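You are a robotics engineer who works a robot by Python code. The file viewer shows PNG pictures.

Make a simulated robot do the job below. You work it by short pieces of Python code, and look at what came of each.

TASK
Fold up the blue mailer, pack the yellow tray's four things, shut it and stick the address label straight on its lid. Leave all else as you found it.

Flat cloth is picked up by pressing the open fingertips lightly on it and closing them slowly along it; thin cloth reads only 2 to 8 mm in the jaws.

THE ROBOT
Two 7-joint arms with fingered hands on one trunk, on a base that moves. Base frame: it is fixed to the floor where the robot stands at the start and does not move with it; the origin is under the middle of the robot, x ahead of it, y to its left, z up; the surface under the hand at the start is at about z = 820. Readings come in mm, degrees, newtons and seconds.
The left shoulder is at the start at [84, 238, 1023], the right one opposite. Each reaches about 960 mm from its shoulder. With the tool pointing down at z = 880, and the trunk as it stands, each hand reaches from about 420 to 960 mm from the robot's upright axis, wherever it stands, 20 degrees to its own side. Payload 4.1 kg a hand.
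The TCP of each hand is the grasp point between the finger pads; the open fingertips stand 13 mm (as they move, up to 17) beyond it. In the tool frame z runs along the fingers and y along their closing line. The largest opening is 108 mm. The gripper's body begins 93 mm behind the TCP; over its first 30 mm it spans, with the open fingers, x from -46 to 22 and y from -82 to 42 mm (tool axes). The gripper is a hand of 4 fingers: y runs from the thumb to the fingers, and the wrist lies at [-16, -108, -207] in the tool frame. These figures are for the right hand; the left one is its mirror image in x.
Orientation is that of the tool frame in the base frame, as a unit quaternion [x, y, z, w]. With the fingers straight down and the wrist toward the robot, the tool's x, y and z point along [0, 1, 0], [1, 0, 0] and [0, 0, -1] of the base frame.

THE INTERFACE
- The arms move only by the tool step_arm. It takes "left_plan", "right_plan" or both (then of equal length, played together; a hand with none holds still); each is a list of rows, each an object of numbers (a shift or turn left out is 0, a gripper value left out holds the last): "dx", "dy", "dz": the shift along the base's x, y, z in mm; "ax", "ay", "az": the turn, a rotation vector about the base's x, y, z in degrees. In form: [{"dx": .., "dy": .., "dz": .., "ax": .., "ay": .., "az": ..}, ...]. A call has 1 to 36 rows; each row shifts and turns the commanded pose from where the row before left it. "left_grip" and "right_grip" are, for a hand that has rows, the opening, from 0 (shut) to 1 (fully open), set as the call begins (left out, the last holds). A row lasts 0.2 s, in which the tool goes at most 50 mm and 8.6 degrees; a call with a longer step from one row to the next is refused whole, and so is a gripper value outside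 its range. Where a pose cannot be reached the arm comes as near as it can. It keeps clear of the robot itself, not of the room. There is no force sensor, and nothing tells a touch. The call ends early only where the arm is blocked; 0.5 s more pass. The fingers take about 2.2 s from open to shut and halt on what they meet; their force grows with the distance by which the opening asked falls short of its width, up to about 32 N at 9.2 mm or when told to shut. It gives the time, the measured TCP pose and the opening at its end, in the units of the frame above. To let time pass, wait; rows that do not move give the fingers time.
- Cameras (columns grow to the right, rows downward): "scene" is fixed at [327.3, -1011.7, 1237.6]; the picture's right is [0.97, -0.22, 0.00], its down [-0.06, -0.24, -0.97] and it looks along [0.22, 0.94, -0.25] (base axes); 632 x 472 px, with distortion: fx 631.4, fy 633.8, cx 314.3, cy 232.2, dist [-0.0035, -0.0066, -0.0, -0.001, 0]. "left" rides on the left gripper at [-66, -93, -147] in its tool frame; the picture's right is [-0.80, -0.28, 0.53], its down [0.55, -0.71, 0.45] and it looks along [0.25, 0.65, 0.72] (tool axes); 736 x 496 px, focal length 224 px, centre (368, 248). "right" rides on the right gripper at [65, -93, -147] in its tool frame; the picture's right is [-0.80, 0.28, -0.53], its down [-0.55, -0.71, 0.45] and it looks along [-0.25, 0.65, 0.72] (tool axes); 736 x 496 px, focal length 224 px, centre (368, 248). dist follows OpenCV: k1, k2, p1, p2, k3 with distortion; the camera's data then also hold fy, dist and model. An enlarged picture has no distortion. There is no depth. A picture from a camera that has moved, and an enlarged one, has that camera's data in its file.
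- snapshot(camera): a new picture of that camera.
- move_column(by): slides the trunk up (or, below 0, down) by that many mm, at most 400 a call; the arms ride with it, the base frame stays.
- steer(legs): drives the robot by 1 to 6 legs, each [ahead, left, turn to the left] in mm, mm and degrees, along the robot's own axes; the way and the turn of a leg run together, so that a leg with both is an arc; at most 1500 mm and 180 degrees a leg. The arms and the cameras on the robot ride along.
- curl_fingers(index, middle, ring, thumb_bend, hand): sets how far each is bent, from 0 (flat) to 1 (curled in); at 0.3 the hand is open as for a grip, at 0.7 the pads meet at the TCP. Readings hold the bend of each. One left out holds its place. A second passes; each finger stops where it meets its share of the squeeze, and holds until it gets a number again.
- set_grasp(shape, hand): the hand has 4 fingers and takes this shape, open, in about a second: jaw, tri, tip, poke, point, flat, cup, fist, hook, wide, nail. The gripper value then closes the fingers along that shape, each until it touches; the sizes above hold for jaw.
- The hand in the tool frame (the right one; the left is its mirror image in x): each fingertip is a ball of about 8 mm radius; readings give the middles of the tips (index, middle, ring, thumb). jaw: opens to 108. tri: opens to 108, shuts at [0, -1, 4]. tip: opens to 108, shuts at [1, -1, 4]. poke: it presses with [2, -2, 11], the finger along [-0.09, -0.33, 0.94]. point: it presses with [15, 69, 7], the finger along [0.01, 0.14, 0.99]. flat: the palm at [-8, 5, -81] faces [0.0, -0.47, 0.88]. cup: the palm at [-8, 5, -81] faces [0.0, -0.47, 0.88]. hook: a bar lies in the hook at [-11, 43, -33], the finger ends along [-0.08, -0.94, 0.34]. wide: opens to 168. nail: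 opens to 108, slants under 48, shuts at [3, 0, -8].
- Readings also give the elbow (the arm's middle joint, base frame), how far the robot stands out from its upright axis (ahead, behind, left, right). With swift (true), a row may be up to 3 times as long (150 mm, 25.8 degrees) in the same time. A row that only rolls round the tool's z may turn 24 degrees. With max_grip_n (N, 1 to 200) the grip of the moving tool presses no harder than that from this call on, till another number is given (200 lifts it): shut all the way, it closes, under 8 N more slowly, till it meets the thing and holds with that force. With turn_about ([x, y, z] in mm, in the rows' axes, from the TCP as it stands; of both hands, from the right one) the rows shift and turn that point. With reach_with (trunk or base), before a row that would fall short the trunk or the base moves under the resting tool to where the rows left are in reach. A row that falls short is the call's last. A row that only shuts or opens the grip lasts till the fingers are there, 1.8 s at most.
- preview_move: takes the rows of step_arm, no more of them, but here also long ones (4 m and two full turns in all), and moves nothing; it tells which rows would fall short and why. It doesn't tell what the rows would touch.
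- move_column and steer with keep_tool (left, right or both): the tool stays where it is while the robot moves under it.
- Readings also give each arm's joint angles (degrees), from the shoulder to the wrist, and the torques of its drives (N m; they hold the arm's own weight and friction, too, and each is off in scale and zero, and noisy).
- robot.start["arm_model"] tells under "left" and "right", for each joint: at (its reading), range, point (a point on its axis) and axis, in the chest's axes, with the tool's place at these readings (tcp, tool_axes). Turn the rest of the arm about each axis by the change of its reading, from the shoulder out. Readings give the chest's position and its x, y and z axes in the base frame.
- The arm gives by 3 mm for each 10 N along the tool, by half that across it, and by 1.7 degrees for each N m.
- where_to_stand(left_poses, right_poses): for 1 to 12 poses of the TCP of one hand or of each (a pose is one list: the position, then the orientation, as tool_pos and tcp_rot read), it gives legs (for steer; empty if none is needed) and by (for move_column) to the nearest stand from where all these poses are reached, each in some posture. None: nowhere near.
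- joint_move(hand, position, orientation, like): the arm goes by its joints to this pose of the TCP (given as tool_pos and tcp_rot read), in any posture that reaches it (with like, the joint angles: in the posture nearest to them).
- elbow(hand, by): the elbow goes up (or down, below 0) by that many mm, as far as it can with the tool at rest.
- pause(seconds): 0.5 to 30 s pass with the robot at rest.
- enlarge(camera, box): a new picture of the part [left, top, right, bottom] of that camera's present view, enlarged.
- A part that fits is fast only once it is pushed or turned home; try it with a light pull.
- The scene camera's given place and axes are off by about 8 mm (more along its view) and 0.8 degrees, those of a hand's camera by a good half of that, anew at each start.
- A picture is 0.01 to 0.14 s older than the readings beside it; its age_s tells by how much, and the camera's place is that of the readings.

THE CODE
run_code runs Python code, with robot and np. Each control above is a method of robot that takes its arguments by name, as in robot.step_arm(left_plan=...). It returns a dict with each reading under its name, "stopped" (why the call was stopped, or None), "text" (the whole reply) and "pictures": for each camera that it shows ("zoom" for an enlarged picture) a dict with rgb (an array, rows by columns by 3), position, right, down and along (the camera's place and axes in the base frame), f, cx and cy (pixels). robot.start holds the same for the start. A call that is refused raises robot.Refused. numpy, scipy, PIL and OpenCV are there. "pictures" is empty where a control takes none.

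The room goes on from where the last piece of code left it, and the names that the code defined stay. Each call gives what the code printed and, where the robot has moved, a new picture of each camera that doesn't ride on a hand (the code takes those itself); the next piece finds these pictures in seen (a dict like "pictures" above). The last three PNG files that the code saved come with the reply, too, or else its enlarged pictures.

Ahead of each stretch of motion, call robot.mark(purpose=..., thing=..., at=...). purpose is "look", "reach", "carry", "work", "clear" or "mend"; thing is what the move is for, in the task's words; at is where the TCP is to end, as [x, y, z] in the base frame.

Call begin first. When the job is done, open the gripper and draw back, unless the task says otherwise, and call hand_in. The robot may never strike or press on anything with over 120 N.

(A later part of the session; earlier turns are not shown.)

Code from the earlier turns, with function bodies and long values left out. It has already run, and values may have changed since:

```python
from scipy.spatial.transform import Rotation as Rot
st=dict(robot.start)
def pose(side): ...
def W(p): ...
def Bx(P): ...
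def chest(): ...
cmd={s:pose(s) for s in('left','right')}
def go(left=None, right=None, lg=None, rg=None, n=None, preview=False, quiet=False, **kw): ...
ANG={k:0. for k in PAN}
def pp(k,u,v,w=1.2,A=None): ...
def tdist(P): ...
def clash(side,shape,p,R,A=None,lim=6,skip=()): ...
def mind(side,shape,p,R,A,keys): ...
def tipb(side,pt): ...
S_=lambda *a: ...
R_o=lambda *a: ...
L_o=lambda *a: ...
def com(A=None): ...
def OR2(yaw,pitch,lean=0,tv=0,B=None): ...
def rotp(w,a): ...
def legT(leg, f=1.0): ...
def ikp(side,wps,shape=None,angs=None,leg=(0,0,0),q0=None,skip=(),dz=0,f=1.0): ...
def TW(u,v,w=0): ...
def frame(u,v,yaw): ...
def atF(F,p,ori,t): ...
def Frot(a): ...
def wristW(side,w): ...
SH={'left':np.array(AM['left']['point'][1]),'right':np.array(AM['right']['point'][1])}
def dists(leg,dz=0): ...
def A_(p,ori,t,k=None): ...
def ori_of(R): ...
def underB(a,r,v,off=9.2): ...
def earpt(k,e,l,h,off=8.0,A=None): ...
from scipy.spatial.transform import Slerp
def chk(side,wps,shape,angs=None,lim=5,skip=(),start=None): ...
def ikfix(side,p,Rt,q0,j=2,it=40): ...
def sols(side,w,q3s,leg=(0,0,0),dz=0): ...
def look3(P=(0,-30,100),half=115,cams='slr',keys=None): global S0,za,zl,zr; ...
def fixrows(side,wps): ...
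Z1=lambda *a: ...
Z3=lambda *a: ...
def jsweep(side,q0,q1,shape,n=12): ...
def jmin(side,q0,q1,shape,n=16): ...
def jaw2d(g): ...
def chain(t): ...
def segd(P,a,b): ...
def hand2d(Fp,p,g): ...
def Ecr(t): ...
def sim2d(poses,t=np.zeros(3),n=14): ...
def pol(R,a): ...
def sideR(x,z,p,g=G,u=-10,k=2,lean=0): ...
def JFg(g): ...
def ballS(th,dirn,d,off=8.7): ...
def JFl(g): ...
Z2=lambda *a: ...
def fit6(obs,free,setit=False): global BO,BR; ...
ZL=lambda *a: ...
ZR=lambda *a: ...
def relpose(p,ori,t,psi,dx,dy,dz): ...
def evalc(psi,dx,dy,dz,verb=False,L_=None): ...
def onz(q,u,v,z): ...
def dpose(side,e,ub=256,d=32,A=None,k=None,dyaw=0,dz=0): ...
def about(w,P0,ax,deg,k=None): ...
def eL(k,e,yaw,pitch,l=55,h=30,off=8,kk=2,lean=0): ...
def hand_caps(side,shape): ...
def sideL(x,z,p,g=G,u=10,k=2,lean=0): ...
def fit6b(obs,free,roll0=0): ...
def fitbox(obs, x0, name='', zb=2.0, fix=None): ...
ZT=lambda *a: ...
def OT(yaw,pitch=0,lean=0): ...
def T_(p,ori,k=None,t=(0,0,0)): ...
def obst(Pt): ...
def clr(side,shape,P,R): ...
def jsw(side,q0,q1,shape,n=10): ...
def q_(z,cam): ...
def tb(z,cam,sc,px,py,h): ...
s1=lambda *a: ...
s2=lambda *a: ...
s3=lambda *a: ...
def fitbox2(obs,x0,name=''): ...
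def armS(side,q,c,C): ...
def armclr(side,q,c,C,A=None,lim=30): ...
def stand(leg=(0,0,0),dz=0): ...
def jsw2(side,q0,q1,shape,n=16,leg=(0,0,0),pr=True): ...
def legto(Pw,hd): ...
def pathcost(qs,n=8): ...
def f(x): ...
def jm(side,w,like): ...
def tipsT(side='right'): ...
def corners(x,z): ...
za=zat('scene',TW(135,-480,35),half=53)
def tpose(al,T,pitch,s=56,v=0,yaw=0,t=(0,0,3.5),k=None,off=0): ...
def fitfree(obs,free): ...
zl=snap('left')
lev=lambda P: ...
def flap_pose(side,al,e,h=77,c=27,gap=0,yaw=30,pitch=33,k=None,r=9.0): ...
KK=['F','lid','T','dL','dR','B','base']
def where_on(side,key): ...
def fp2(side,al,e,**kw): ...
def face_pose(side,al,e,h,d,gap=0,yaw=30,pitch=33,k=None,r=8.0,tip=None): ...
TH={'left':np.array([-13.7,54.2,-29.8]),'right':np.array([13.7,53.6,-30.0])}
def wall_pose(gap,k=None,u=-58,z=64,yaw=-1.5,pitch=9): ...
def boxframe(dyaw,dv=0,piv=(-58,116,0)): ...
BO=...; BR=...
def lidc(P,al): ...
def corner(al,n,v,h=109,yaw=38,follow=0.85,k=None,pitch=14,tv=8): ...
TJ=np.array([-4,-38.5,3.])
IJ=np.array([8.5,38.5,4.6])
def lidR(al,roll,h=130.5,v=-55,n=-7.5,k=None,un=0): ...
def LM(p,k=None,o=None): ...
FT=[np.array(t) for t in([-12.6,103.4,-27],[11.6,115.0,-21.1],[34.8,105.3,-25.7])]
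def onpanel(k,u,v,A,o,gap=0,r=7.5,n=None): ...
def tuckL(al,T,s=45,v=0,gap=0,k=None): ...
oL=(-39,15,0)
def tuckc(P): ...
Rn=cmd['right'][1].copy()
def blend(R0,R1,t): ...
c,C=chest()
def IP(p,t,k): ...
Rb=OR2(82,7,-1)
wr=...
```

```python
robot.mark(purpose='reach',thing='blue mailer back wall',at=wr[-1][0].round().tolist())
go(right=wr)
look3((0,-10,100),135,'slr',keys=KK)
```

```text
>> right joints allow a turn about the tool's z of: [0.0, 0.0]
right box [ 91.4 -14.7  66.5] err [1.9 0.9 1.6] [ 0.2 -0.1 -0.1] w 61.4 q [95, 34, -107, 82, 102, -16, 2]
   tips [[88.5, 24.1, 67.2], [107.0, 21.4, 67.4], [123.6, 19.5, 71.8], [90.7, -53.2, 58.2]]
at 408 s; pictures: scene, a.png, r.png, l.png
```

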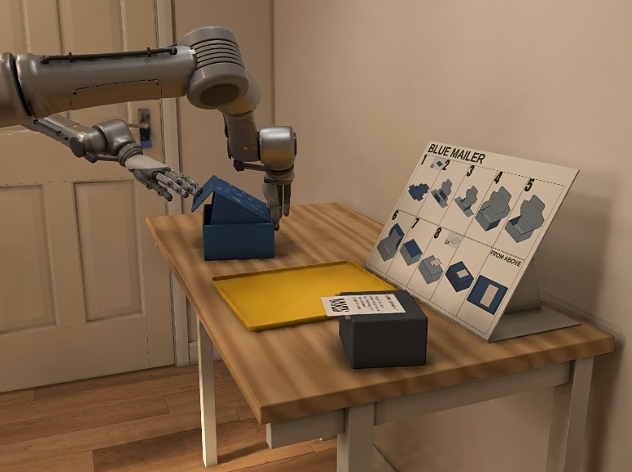

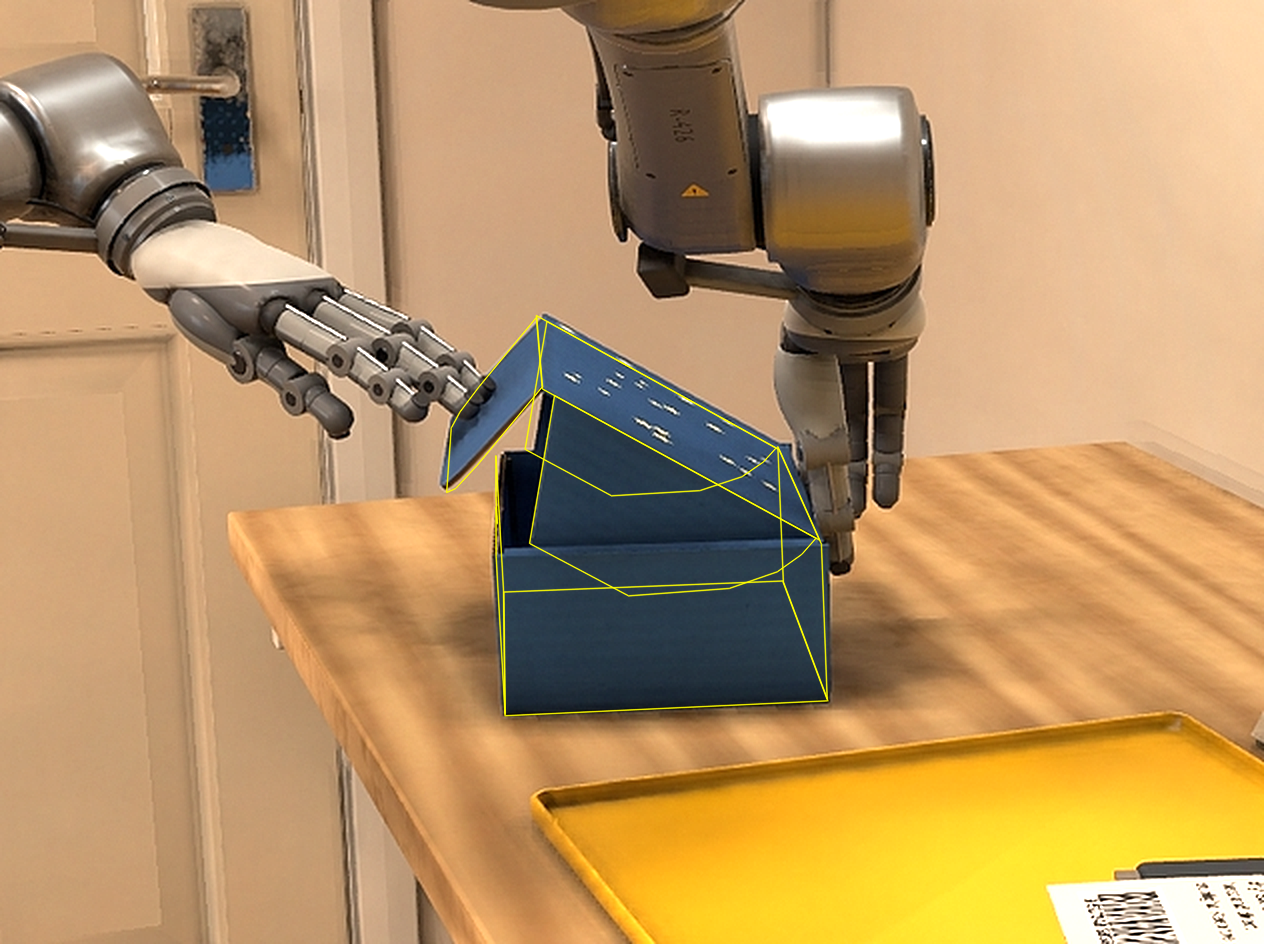

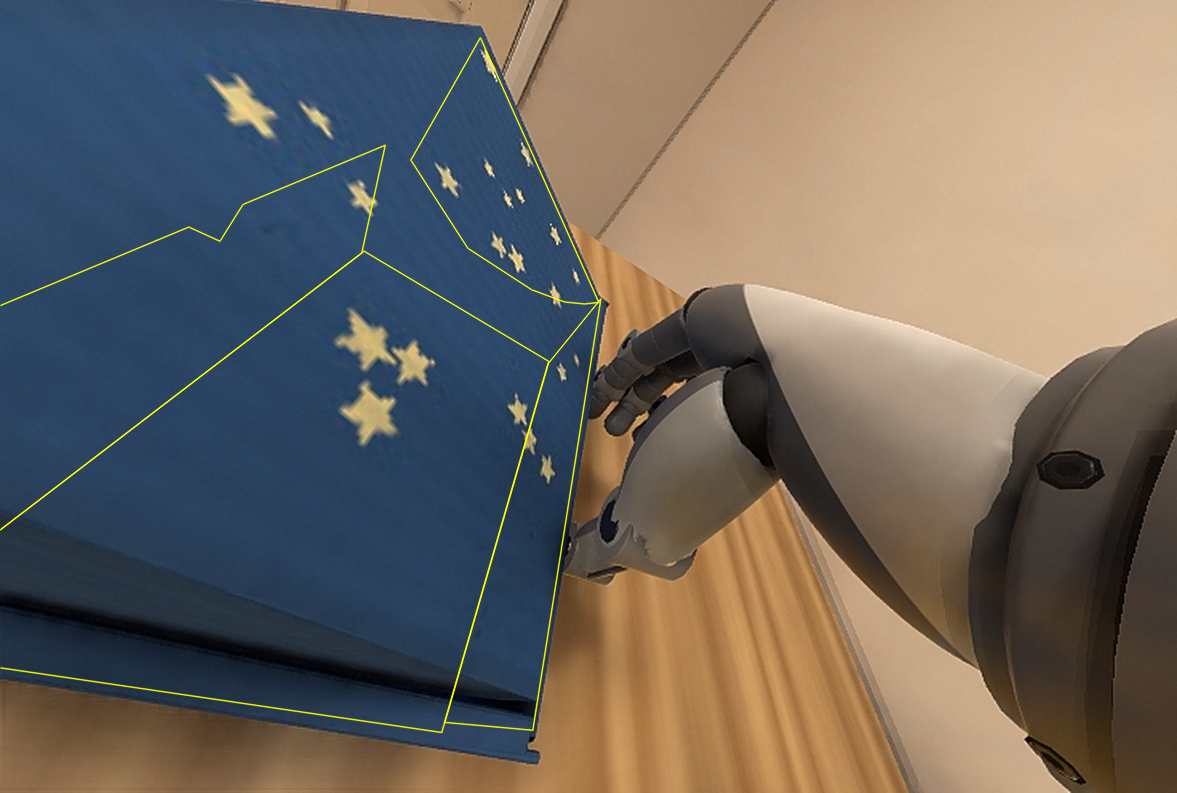

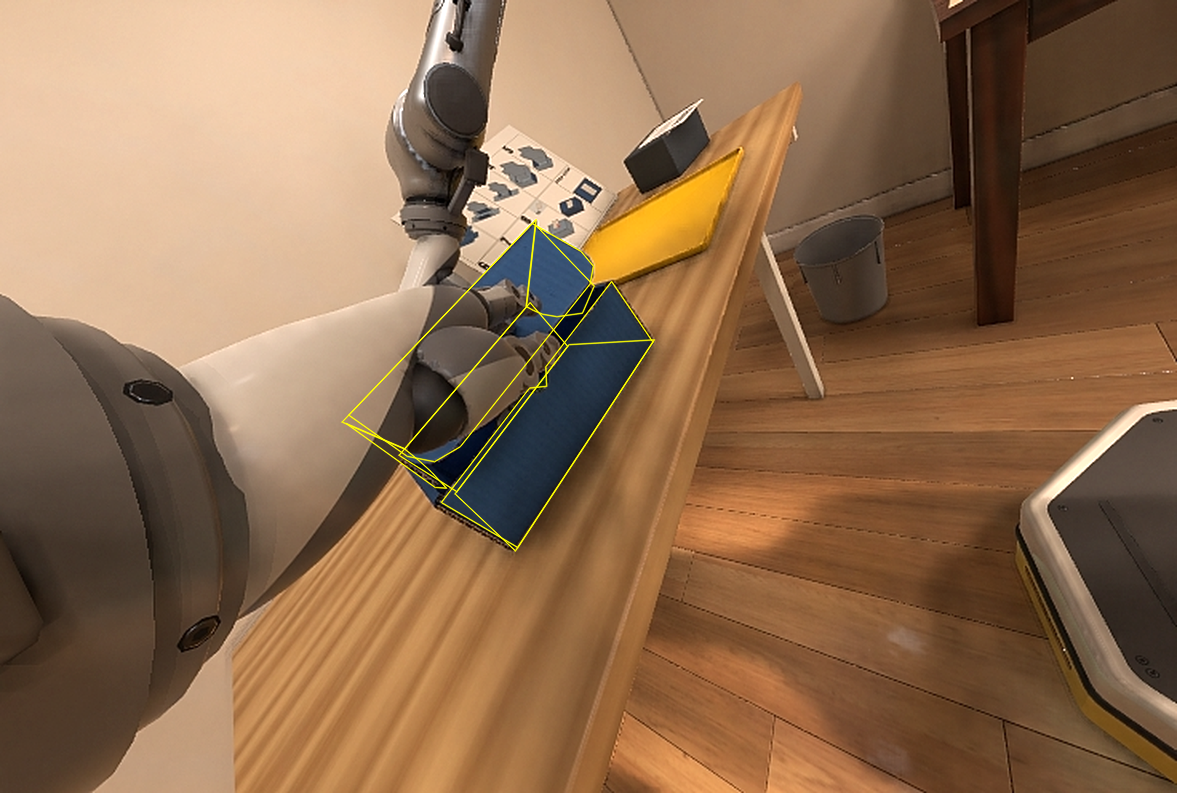

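```python
BO=BO+BR@np.array([2.0,0,0])
def tuckL(al,T,s=45,v=-7,gap=0,k=None): return onpanel('T',302+s,v,dict(ANG,lid=al,T=T),oL,gap,r=6.6,n=k)
fold=[tuckL(a,T,k=1) for a,T in((57.3,88),(57,96),(56.8,103),(56.6,110))]
print(Bx(cmd['left'][0]).round(1),[Bx(w[0]).round(1).tolist() for w in fold],pp('T',373,0,0,dict(ANG,lid=56.6,T=110)))
robot.mark(purpose='work',thing='blue mailer tuck flap',at=fold[-1][0].round().tolist())
go(left=fold)
ANG.update(T=110,lid=56.6)
look3((0,-10,100),135,'sl',keys=KK)
```

```text
[-180.3   49.2   76.6] [[-176.8, 50.5, 74.5], [-172.5, 50.5, 71.1], [-168.4, 50.5, 68.2], [-163.8, 50.5, 65.8]] [-67.68676253   0.          87.93869461]
  >> left joints allow a turn about the tool's z of: [0.0, -140.0]
left box [-165.7   50.9   66.8] err [-1.9  0.4  1. ] [-0.5 -0.9 -0.4] w 0.0 q [48, 77, -68, 131, 63, -23, 11]
   tips [[-102.3, -18.2, 120.7], [-77.5, -6.7, 118.9], [-70.7, 17.4, 120.8], [-142.5, 12.9, 109.6]]
at 409 s; pictures: scene, a.png, l.png
```

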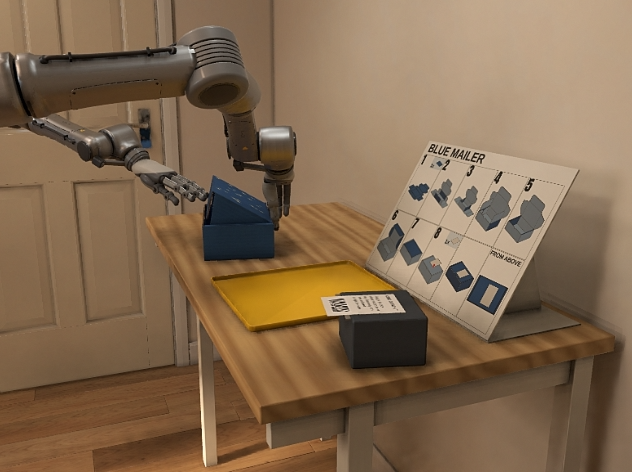

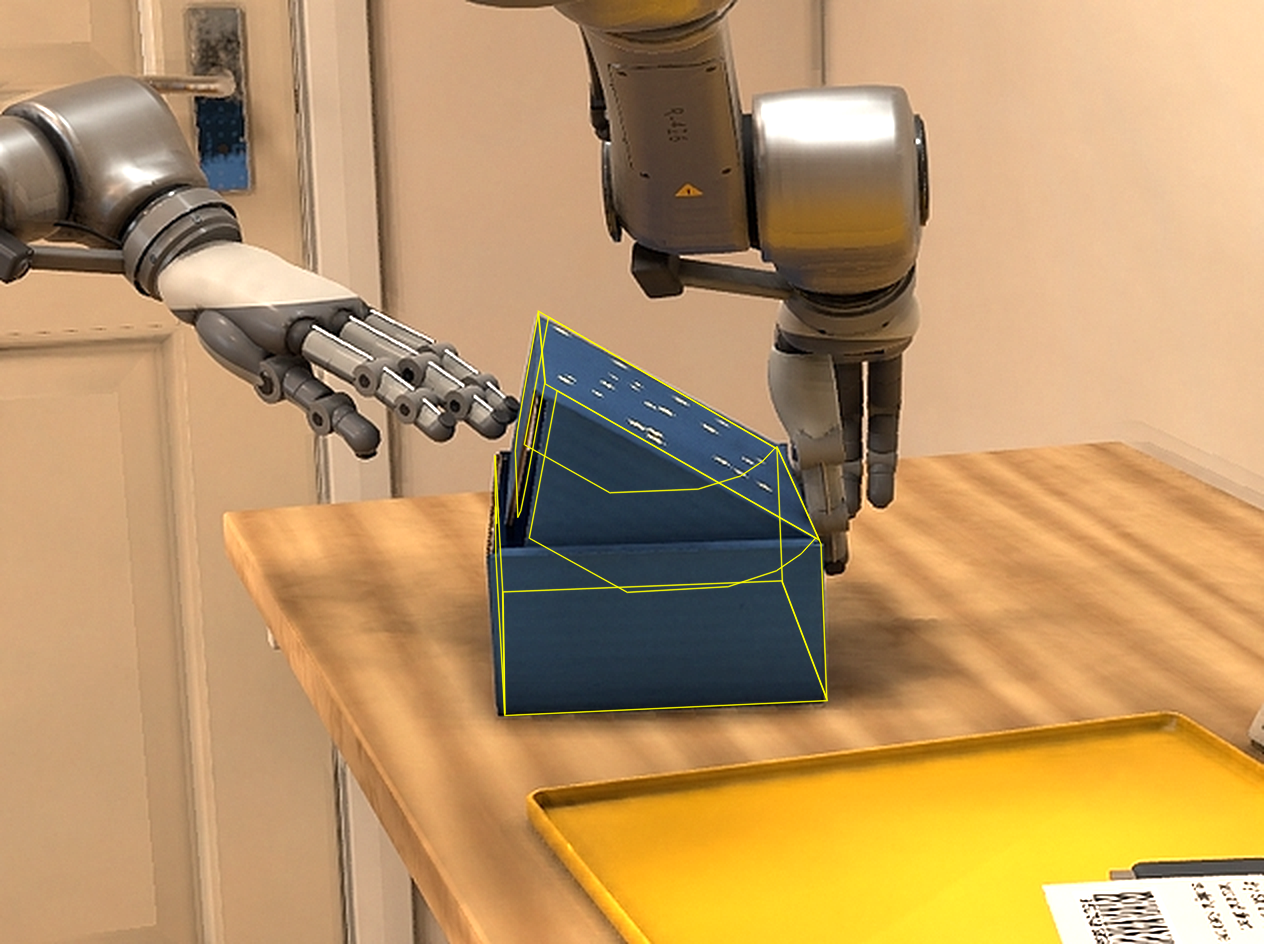

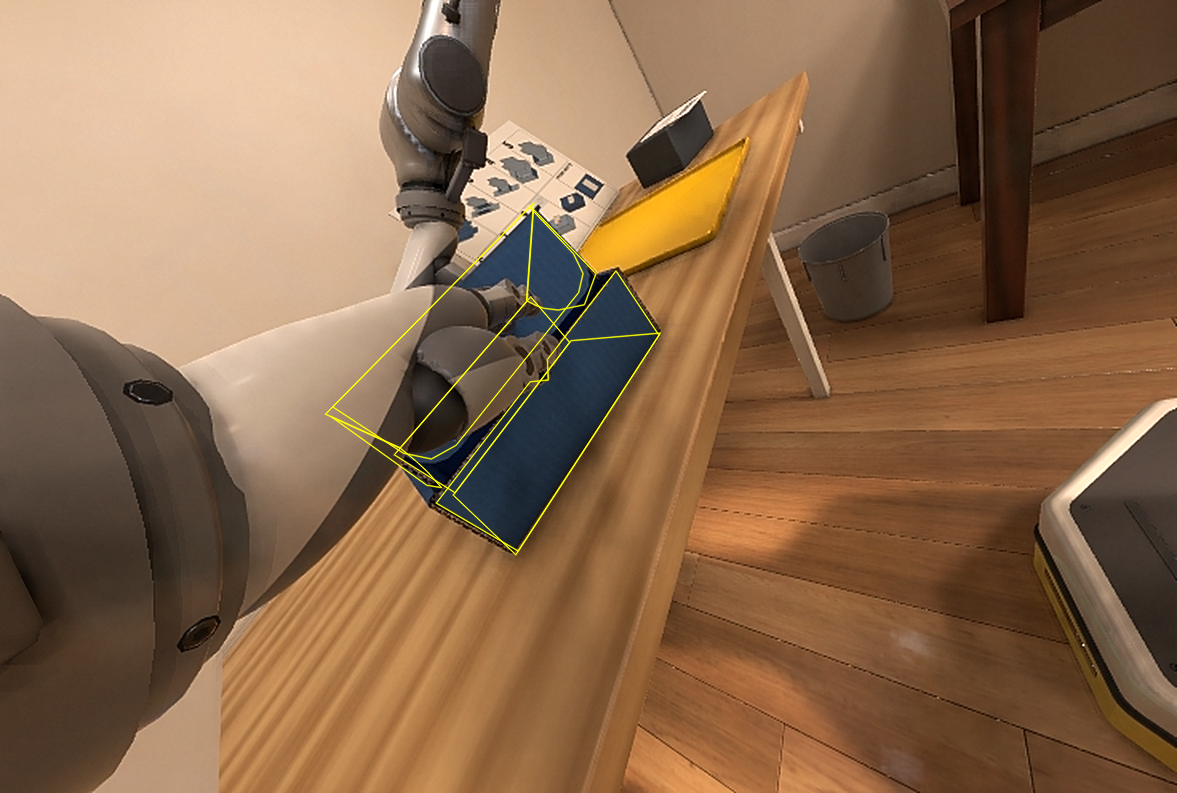

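```python
dn=[tuckL(a,T,k=1) for a,T in((60,110),(63,109),(66,108),(68,107.5))]
for w in dn: print([Bx(w[0]+w[1]@t).round().tolist() for t in FT+[TH['left']]])
print(clash('left','flat',dn[-1][0],dn[-1][1],dict(ANG,lid=68,T=107)))
```

```text
[[-102.0, -18.0, 110.0], [-77.0, -7.0, 107.0], [-70.0, 18.0, 109.0], [-140.0, 12.0, 100.0]]
[[-104.0, -18.0, 102.0], [-79.0, -7.0, 99.0], [-72.0, 18.0, 101.0], [-142.0, 12.0, 92.0]]
[[-106.0, -18.0, 94.0], [-81.0, -7.0, 92.0], [-74.0, 18.0, 94.0], [-144.0, 12.0, 84.0]]
[[-106.0, -18.0, 89.0], [-81.0, -7.0, 86.0], [-75.0, 18.0, 88.0], [-145.0, 12.0, 79.0]]
middle/F:-1 ring/F:1 middle/T:3 ring/T:-3
at 409 s; pictures: none, as the robot has not moved
```

```python
dn=[tuckL(a,T,k=1) for a,T in((59.5,110),(62,109.3),(64.5,108.6),(67,108))]
robot.mark(purpose='work',thing='blue mailer tuck flap',at=dn[-1][0].round().tolist())
go(left=dn)
ANG.update(T=106,lid=66.5)
look3((0,-10,90),120,'sl',keys=KK)
```

```text
>> left joints allow a turn about the tool's z of: [0.0, -140.0]
left box [-169.9   49.4   39.2] err [ 0.2 -1.1  0.3] [-0.4 -0.4 -0.2] w 0.0 q [45, 76, -68, 130, 59, -23, 11]
   tips [[-105.9, -19.6, 92.4], [-81.1, -8.1, 90.4], [-74.2, 18.1, 92.7], [-146.3, 11.4, 81.7]]
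at 411 s; pictures: scene, a.png, l.png
```

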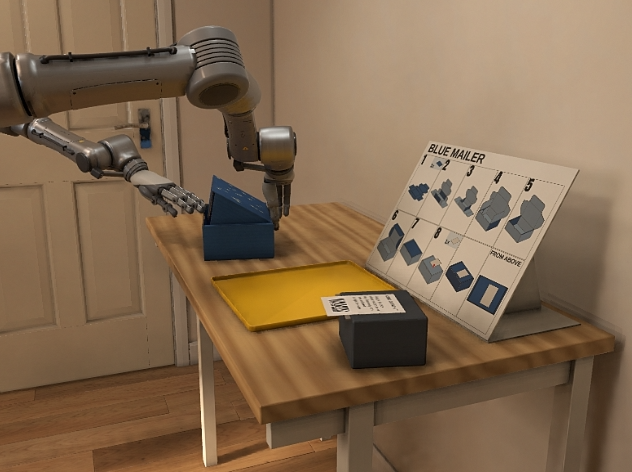

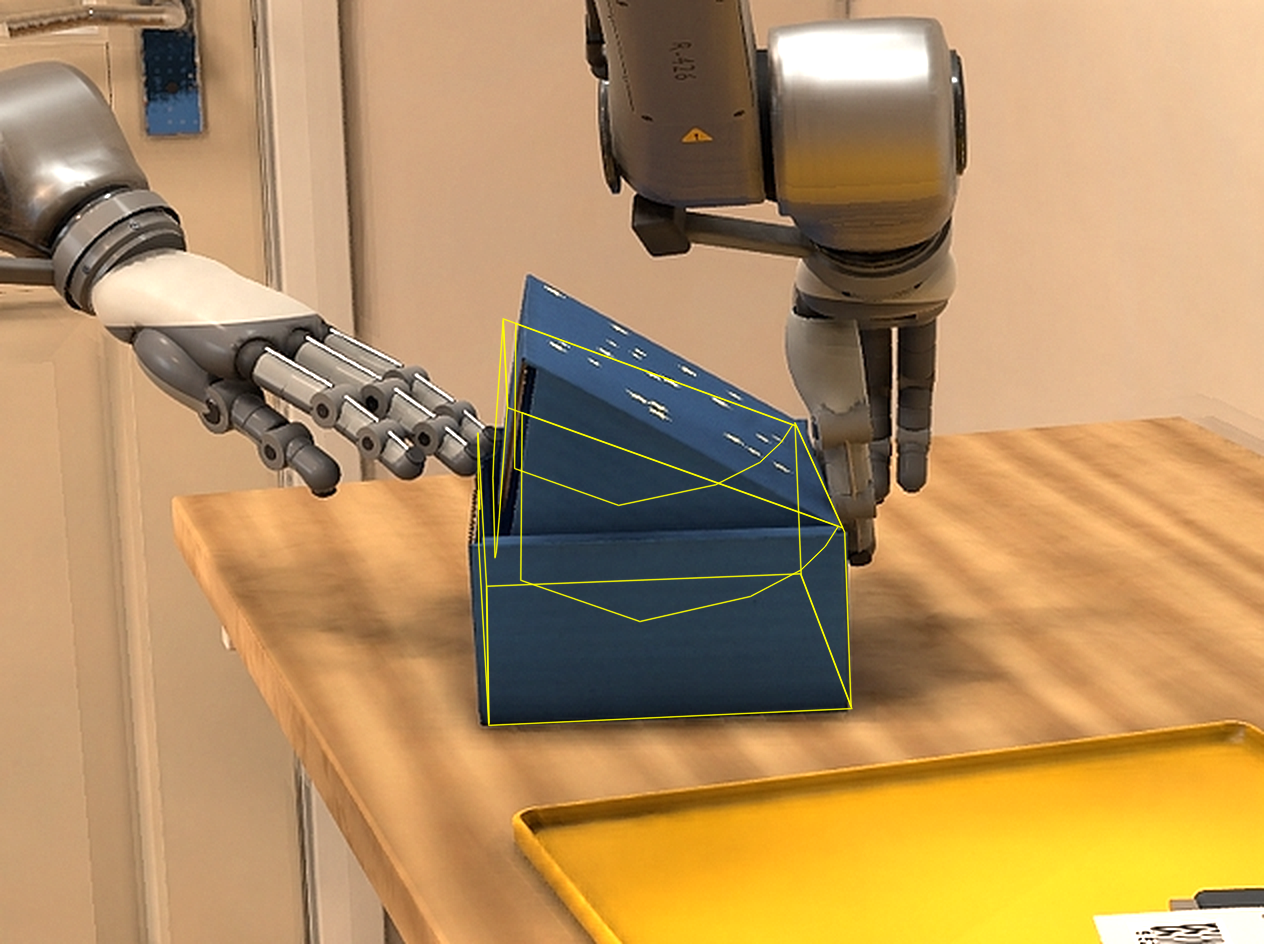

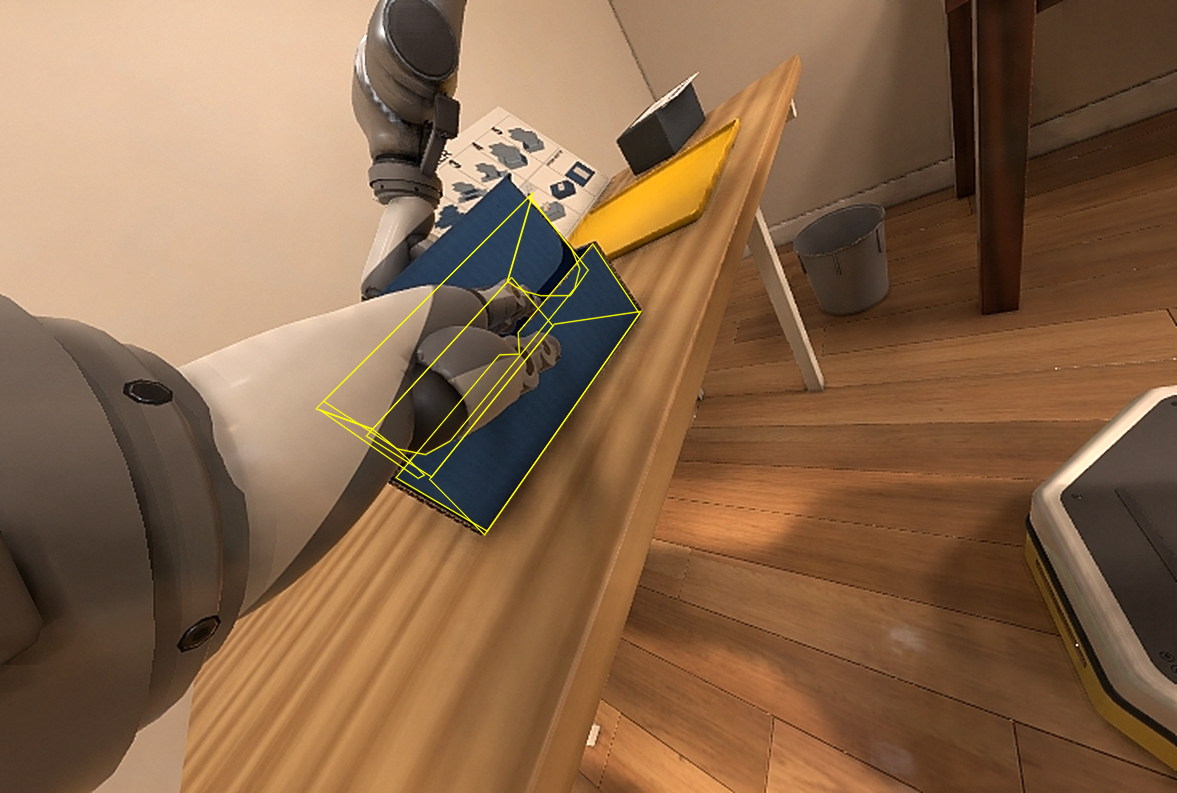

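```python
obs=[(za,'scene',2.0,483,725,'base',-77.5,-116,0),(za,'scene',2.0,852,707,'base',77,-116,0),(za,'scene',2.0,850,531,'B',153,-115,0),
(za,'scene',2.0,471,545,'F',-153,-115,0),(za,'scene',2.0,803,420,'B',153,115,0),(za,'scene',2.0,529,274,'lid',302,105,0),(za,'scene',2.0,526,357,'lid',302,-105,0),(za,'scene',2.0,503,510,'T',373,-77,0),
(zl,'left',1.6,484,536,'base',-77.5,116,0),(zl,'left',1.6,642,311,'base',-77.5,-116,0),(zl,'left',1.6,597,242,'F',-153,-114,0),(zl,'left',1.6,392,481,'F',-153,114,0),(zl,'left',1.6,510,173,'lid',302,-105,0)]
ANG.update(T=111,lid=57)
fit6(obs,['lid','T'],setit=True)
p,R=pose('left');print([tuckc(p+R@np.array(t)).tolist() for t in st['left_fingertips']])
print(pp('T',373,0,0),pp('T',302,0,0))
p,R=pose('right');print([Bx(p+R@np.array(t)).round(1).tolist() for t in st['right_fingertips']],st['right_fingertips'])
PI=cmd['right'][0]+cmd['right'][1]@IJ;print(Bx(PI),Bx(p+R@IJ))
def piv(yaw,pitch,lean=-1,k=None,dz=0):
    R=OR2(yaw,pitch,lean);w=(PI+[0,0,dz]-R@IJ,R);return w if k is None else w+(k,)
for yaw in(60,50,42):
  for pitch in(-15,-22,-29,-36):
    w=piv(yaw,pitch,dz=2);T_b=Bx(w[0]+w[1]@TJ);c,C=chest()
    print(yaw,pitch,T_b.round(),lidc(w[0]+w[1]@TJ,57),lidc(w[0]+w[1]@TJ,68),round(np.linalg.norm(wristW('right',w)-(c+C@SH['right']))))
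```

```text
shift [ 1.5 -0.6 -1.1] roll,pitch,dz [-0.1 -0.3  0.7] {'lid': 58.3, 'T': 111.3} res [0.5 0.8 2.  0.7 0.2 0.6 0.1 0.1 0.6 0.5 1.8 0.8 0.8]
[[68.4, -41.6, -21.0], [66.5, -17.1, -9.0], [63.2, -11.0, 17.3], [85.4, -80.4, 9.3]]
[-66.3071442    0.          83.29788662] [-55.14403124   0.         153.41482401]
[[84.5, 26.6, 66.0], [102.8, 23.5, 67.2], [119.5, 21.9, 71.6], [87.9, -51.4, 58.0]] [[8.2, 38.4, 5.1], [-10.4, 37.7, 4.1], [-27.2, 38.7, 0.1], [-4.6, -39.0, 3.4]]
[82.5358447  26.15294483 65.        ] [84.17726731 26.65055092 66.52561734]
60 -15 [ 56. -44.  88.] [ 21.1   2.3 -44.2] [ 21.   -1.7 -44.2] 656
60 -22 [ 57. -41.  97.] [ 24.6  -6.  -41.4] [ 22.8 -10.5 -41.4] 684
60 -29 [ 59. -38. 105.] [ 27.3 -14.2 -37.7] [ 23.9 -19.1 -37.7] 713
60 -36 [ 62. -33. 113.] [ 29.4 -22.2 -33.2] [ 24.4 -27.3 -33.2] 743
50 -15 [ 44. -39.  88.] [ 31.1   8.7 -38.5] [ 31.9   2.7 -38.5] 649
50 -22 [ 46. -36.  97.] [ 34.1   0.2 -36.1] [ 33.3  -6.3 -36.1] 678
50 -29 [ 49. -33. 105.] [ 36.4  -8.4 -32.9] [ 33.9 -15.1 -32.9] 708
50 -36 [ 52. -29. 113.] [ 37.8 -16.7 -28.9] [ 33.7 -23.6 -28.9] 739
42 -15 [ 36. -33.  88.] [ 38.3  13.4 -32.6] [ 40.    5.9 -32.6] 645
42 -22 [ 38. -31.  97.] [ 41.1   4.7 -30.5] [ 41.   -3.2 -30.5] 674
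42 -29 [ 41. -28. 105.] [ 43.   -4.1 -27.7] [ 41.2 -12.2 -27.7] 704
42 -36 [ 44. -24. 113.] [ 44.  -12.8 -24.2] [ 40.5 -20.9 -24.2] 736
at 411 s; pictures: none, as the robot has not moved
```

```python
BO=BO+BR@np.array([-1.0,0,0])
off=pose('right')[0]-cmd['right'][0];print(BR.T@off)
wp=[(82,-1,-1,2.5),(81,-8.5,-1.5,5),(78.5,-15.5,-2,8),(72.5,-20.5,-2.5,9),(65,-22,-3,9),(57.5,-22,-3,9)]
wr=[piv(y,p_,l,1,dz) for y,p_,l,dz in wp]
pr=[piv(57.5,-20.5,-3,1,6.5),piv(57.5,-19,-3,1,4)]
c,C=chest()
for w in wr+pr:
    T_b=w[0]+off+w[1]@np.array([-4.6,-39,3.4]);al0=[a for a in np.arange(40,90,0.5) if lidc(T_b,a)[1]<=-8]
    print(Bx(T_b).round(),lidc(T_b,58.3),'alpha',al0[:1],'wr',round(np.linalg.norm(wristW('right',w)-(c+C@SH['right']))))
chk('right',wr,0.56,lim=6)
r=go(right=wr+pr,preview=True)
```

```text
[1.58526356 0.49288483 1.3735139 ]
[ 87. -52.  71.] [-14.2   0.3 -51.9] alpha [] wr 643
[ 86. -51.  84.] [ -6.5  -9.8 -50.9] alpha [np.float64(40.0)] wr 658
[ 82. -49.  96.] [  2.5 -18.5 -48.8] alpha [np.float64(40.0)] wr 673
[ 75. -46. 103.] [ 12.7 -20.7 -46.1] alpha [np.float64(40.0)] wr 683
[ 65. -44. 105.] [ 21.5 -17.  -43.6] alpha [np.float64(40.0)] wr 680
[ 56. -41. 104.] [ 29.1 -12.1 -40.6] alpha [np.float64(50.5)] wr 675
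[ 56. -41. 100.] [ 27.1  -8.1 -41.3] alpha [np.float64(58.0)] wr 669
[ 56. -42.  95.] [ 25.1  -4.2 -41.9] alpha [np.float64(67.5)] wr 663
0 [ 87 -13  73] wr 643 index/B:-1 thumb/B:-1 index/lid:1 thumb/lid:-1
1 [ 86 -12  80] wr 658 index/B:-1 thumb/B:0 index/lid:0 thumb/lid:-0
2 [ 84 -11  88] wr 673 index/B:-1 thumb/B:2 index/lid:0 thumb/lid:2
3 [81 -9 92] wr 683 index/B:-1 index/lid:1
4 [76 -8 92] wr 680 index/B:-1 index/lid:1 thumb/lid:5
5 [71 -7 92] wr 675 index/B:-1 index/lid:1 thumb/lid:0
every row is in reach
right fingertips at the last pose, as now bent (base frame): [[552.0, 480.0, 891.0], [566.0, 469.0, 892.0], [581.0, 461.0, 896.0], [517.0, 415.0, 916.0]]
at 411 s; pictures: scene
```

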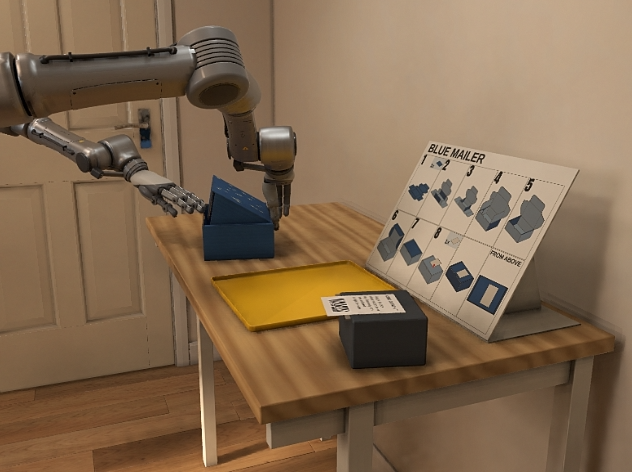

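```python
wp=[(83,-1,-1,2.5),(82.5,-8.5,-1.5,5),(79,-15.5,-2,8),(72.5,-20.5,-2.5,9),(65,-22,-3,9),(57.5,-23,-3,9),(51,-24,-3,9),(50,-22.6,-3,6.5),(49.5,-21.6,-3,4.5)]
wr=[piv(y,p_,l,1,dz) for y,p_,l,dz in wp]
for w in wr[-4:]:
    T_b=w[0]+off+w[1]@np.array([-4.6,-39,3.4]);al0=[float(a) for a in np.arange(40,90,0.5) if lidc(T_b,a)[1]<=-8]
    print(Bx(T_b).round(),lidc(T_b,58.3),'alpha',al0[:1],'wr',round(np.linalg.norm(wristW('right',w)-(c+C@SH['right']))))
robot.mark(purpose='work',thing='blue mailer lid',at=wr[-1][0].round().tolist())
go(right=fixrows('right',wr))
ANG.update(lid=65,T=107)
look3((0,-10,90),120,'slr',keys=KK)
```

```text
[ 56. -40. 105.] [ 29.5 -13.3 -40.2] alpha [48.5] wr 679
[ 49. -36. 106.] [ 36.  -10.4 -36.2] alpha [54.5] wr 680
[ 48. -36. 102.] [ 35.2  -6.  -36.2] alpha [62.0] wr 674
[ 47. -36.  99.] [ 34.2  -2.7 -36.3] alpha [67.5] wr 669
  >> right joints allow a turn about the tool's z of: [70.0, -40.0]
right box [67.4 -3.8 92.5] err [0.5 1.5 5.4] [-0.5  0.3  0.3] w 61.8 q [106, 18, -114, 66, 112, -48, 36]
   tips [[82.7, 27.4, 74.7], [97.0, 13.8, 76.1], [110.8, 4.6, 81.3], [45.4, -35.8, 103.8]]
at 413 s; pictures: scene, a.png, r.png, l.png
```

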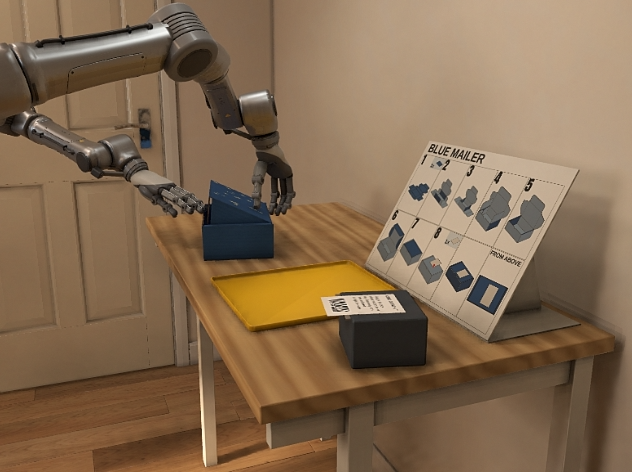

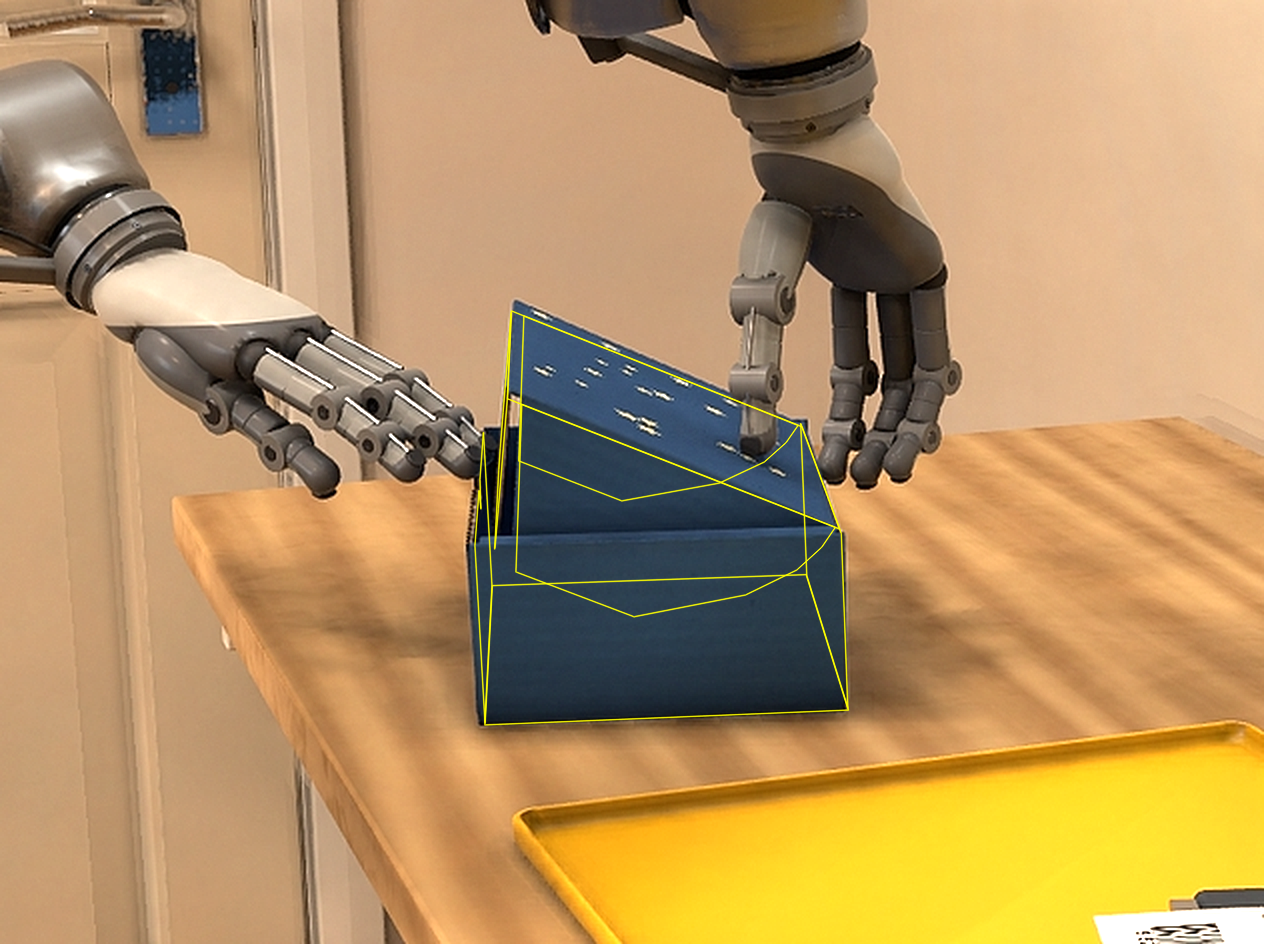

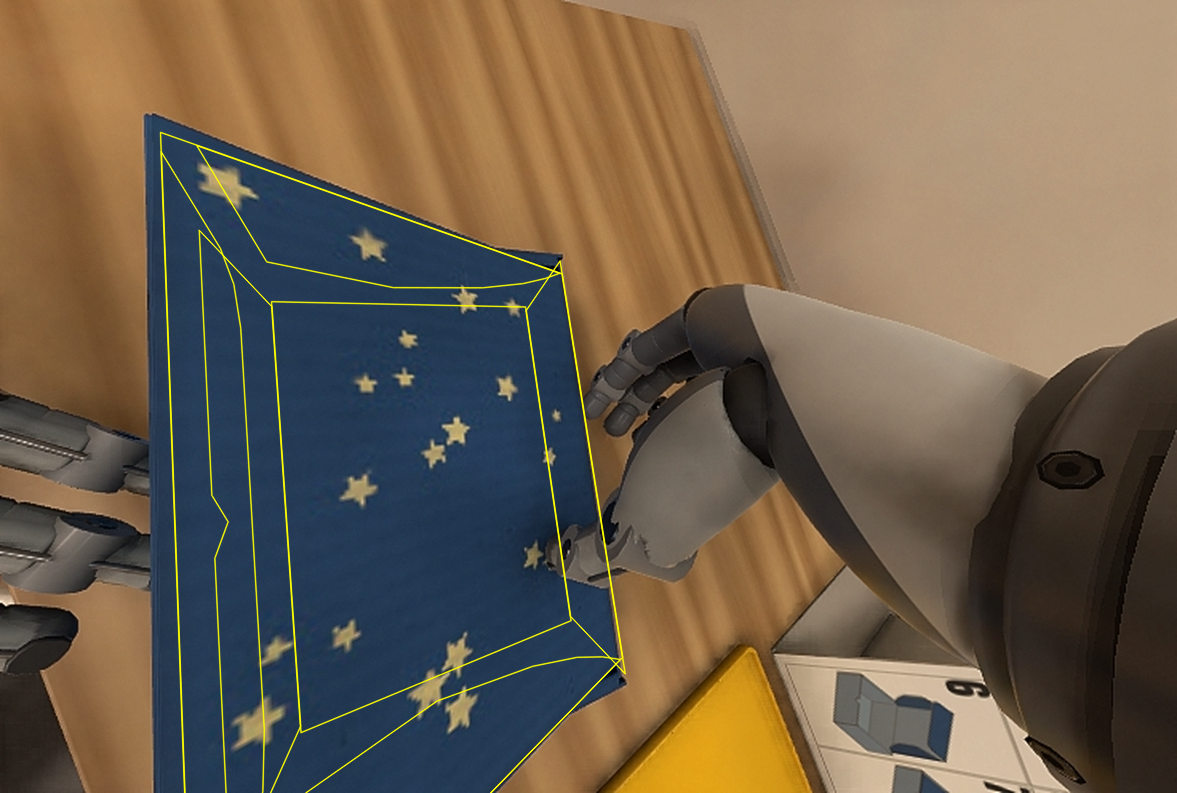

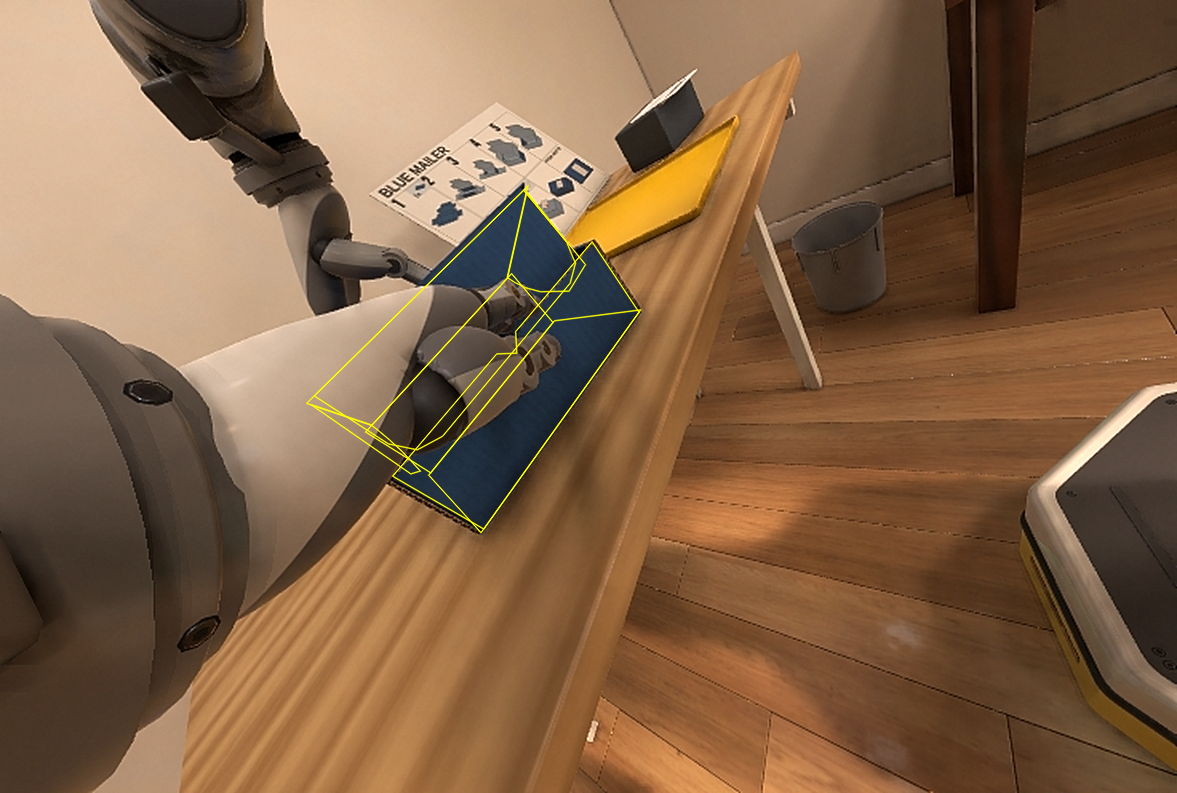

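```python
ANG.update(lid=64,T=107)
oP=(-39,2,0)
wl=[LM((-84,-9,91),1),LM((-98,-9,98),1),LM((-102,-6,132),1,(-39,11,0)),LM((-84,-3,162),1,(-39,6,0)),LM((-46,0,156),2,oP)]
wr=[piv(49.5,-20.8,-3,1,3),piv(49.5,-20,-3,1,1.5),piv(49.5,-19.6,-3,4,1)]
chk('left',wl,'flat',[dict(lid=65,T=105)],lim=8)
def lidL(al,h=124,v=0,gap=0,k=None,o=None): return onpanel('lid',153+h,v,dict(ANG,lid=al),o or oP,gap,r=8,n=k)
for a in(70,80,88.7): 
    w=lidL(a);print(a,[Bx(w[0]+w[1]@t).round().tolist() for t in FT+[TH['left']]],clash('left','flat',w[0],w[1],dict(ANG,lid=a,T=95)))
q=ikp('left',wl[-1:]+[lidL(88.7)])
```

```text
0 [-173   48   41] wr 426 middle/F:2 ring/F:4 middle/T:3 ring/T:-2
1 [-187   48   48] wr 413 ring/T:6
2 [-194   53   89] wr 400 
3 [-178   59  129] wr 414 
4 [-142   63  131] wr 451 
70 [[-63.0, -11.0, 134.0], [-39.0, -0.0, 129.0], [-32.0, 24.0, 133.0], [-102.0, 19.0, 135.0]] index/lid:-2 middle/lid:1 index/T:-2
80 [[-71.0, -11.0, 111.0], [-47.0, -0.0, 106.0], [-40.0, 24.0, 110.0], [-110.0, 19.0, 112.0]] index/lid:-0 middle/lid:-2 ring/lid:5 index/T:-0
88.7 [[-74.0, -11.0, 93.0], [-49.0, -0.0, 87.0], [-42.0, 24.0, 91.0], [-113.0, 19.0, 94.0]] index/F:4 index/lid:3 middle/lid:-2 ring/lid:4 index/T:3
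[-142   63  131] [ 59  72 -57 126  84 -51   4] e 0.0 mg 18 elbT [-470.  341.  335.] 
[-145   63   62] [ 48  67 -55 124  75 -50   3] e 0.0 mg 20 elbT [-477.  336.  277.]
at 413 s; pictures: none, as the robot has not moved
```

```python
robot.mark(purpose='work',thing='blue mailer lid',at=wl[-1][0].round().tolist())
go(left=fixrows('left',wl),right=wr)
ANG.update(lid=70,T=103)
look3((0,-10,90),120,'slr',keys=KK)
```

```text
>> left joints allow a turn about the tool's z of: [160.0, -130.0]
  >> right joints allow a turn about the tool's z of: [70.0, -50.0]
left box [-142.8   61.9  131.8] err [-0.7 -0.9  0.9] [ 0.  -0.  -0.1] w 0.0 q [67, 75, -70, 127, 84, -43, 6]
   tips [[-71.0, -13.2, 161.6], [-46.9, -1.1, 156.9], [-39.4, 24.9, 161.9], [-112.2, 18.4, 163.2]]
right box [67.3 -3.3 89.2] err [0.7 2.5 6.8] [-0.8  0.2 -0.5] w 57.6 q [107, 19, -116, 70, 109, -44, 40]
   tips [[82.9, 25.5, 73.4], [96.5, 13.7, 74.6], [106.7, -0.1, 81.0], [44.7, -34.4, 100.1]]
at 415 s; pictures: scene, a.png, r.png, l.png
```

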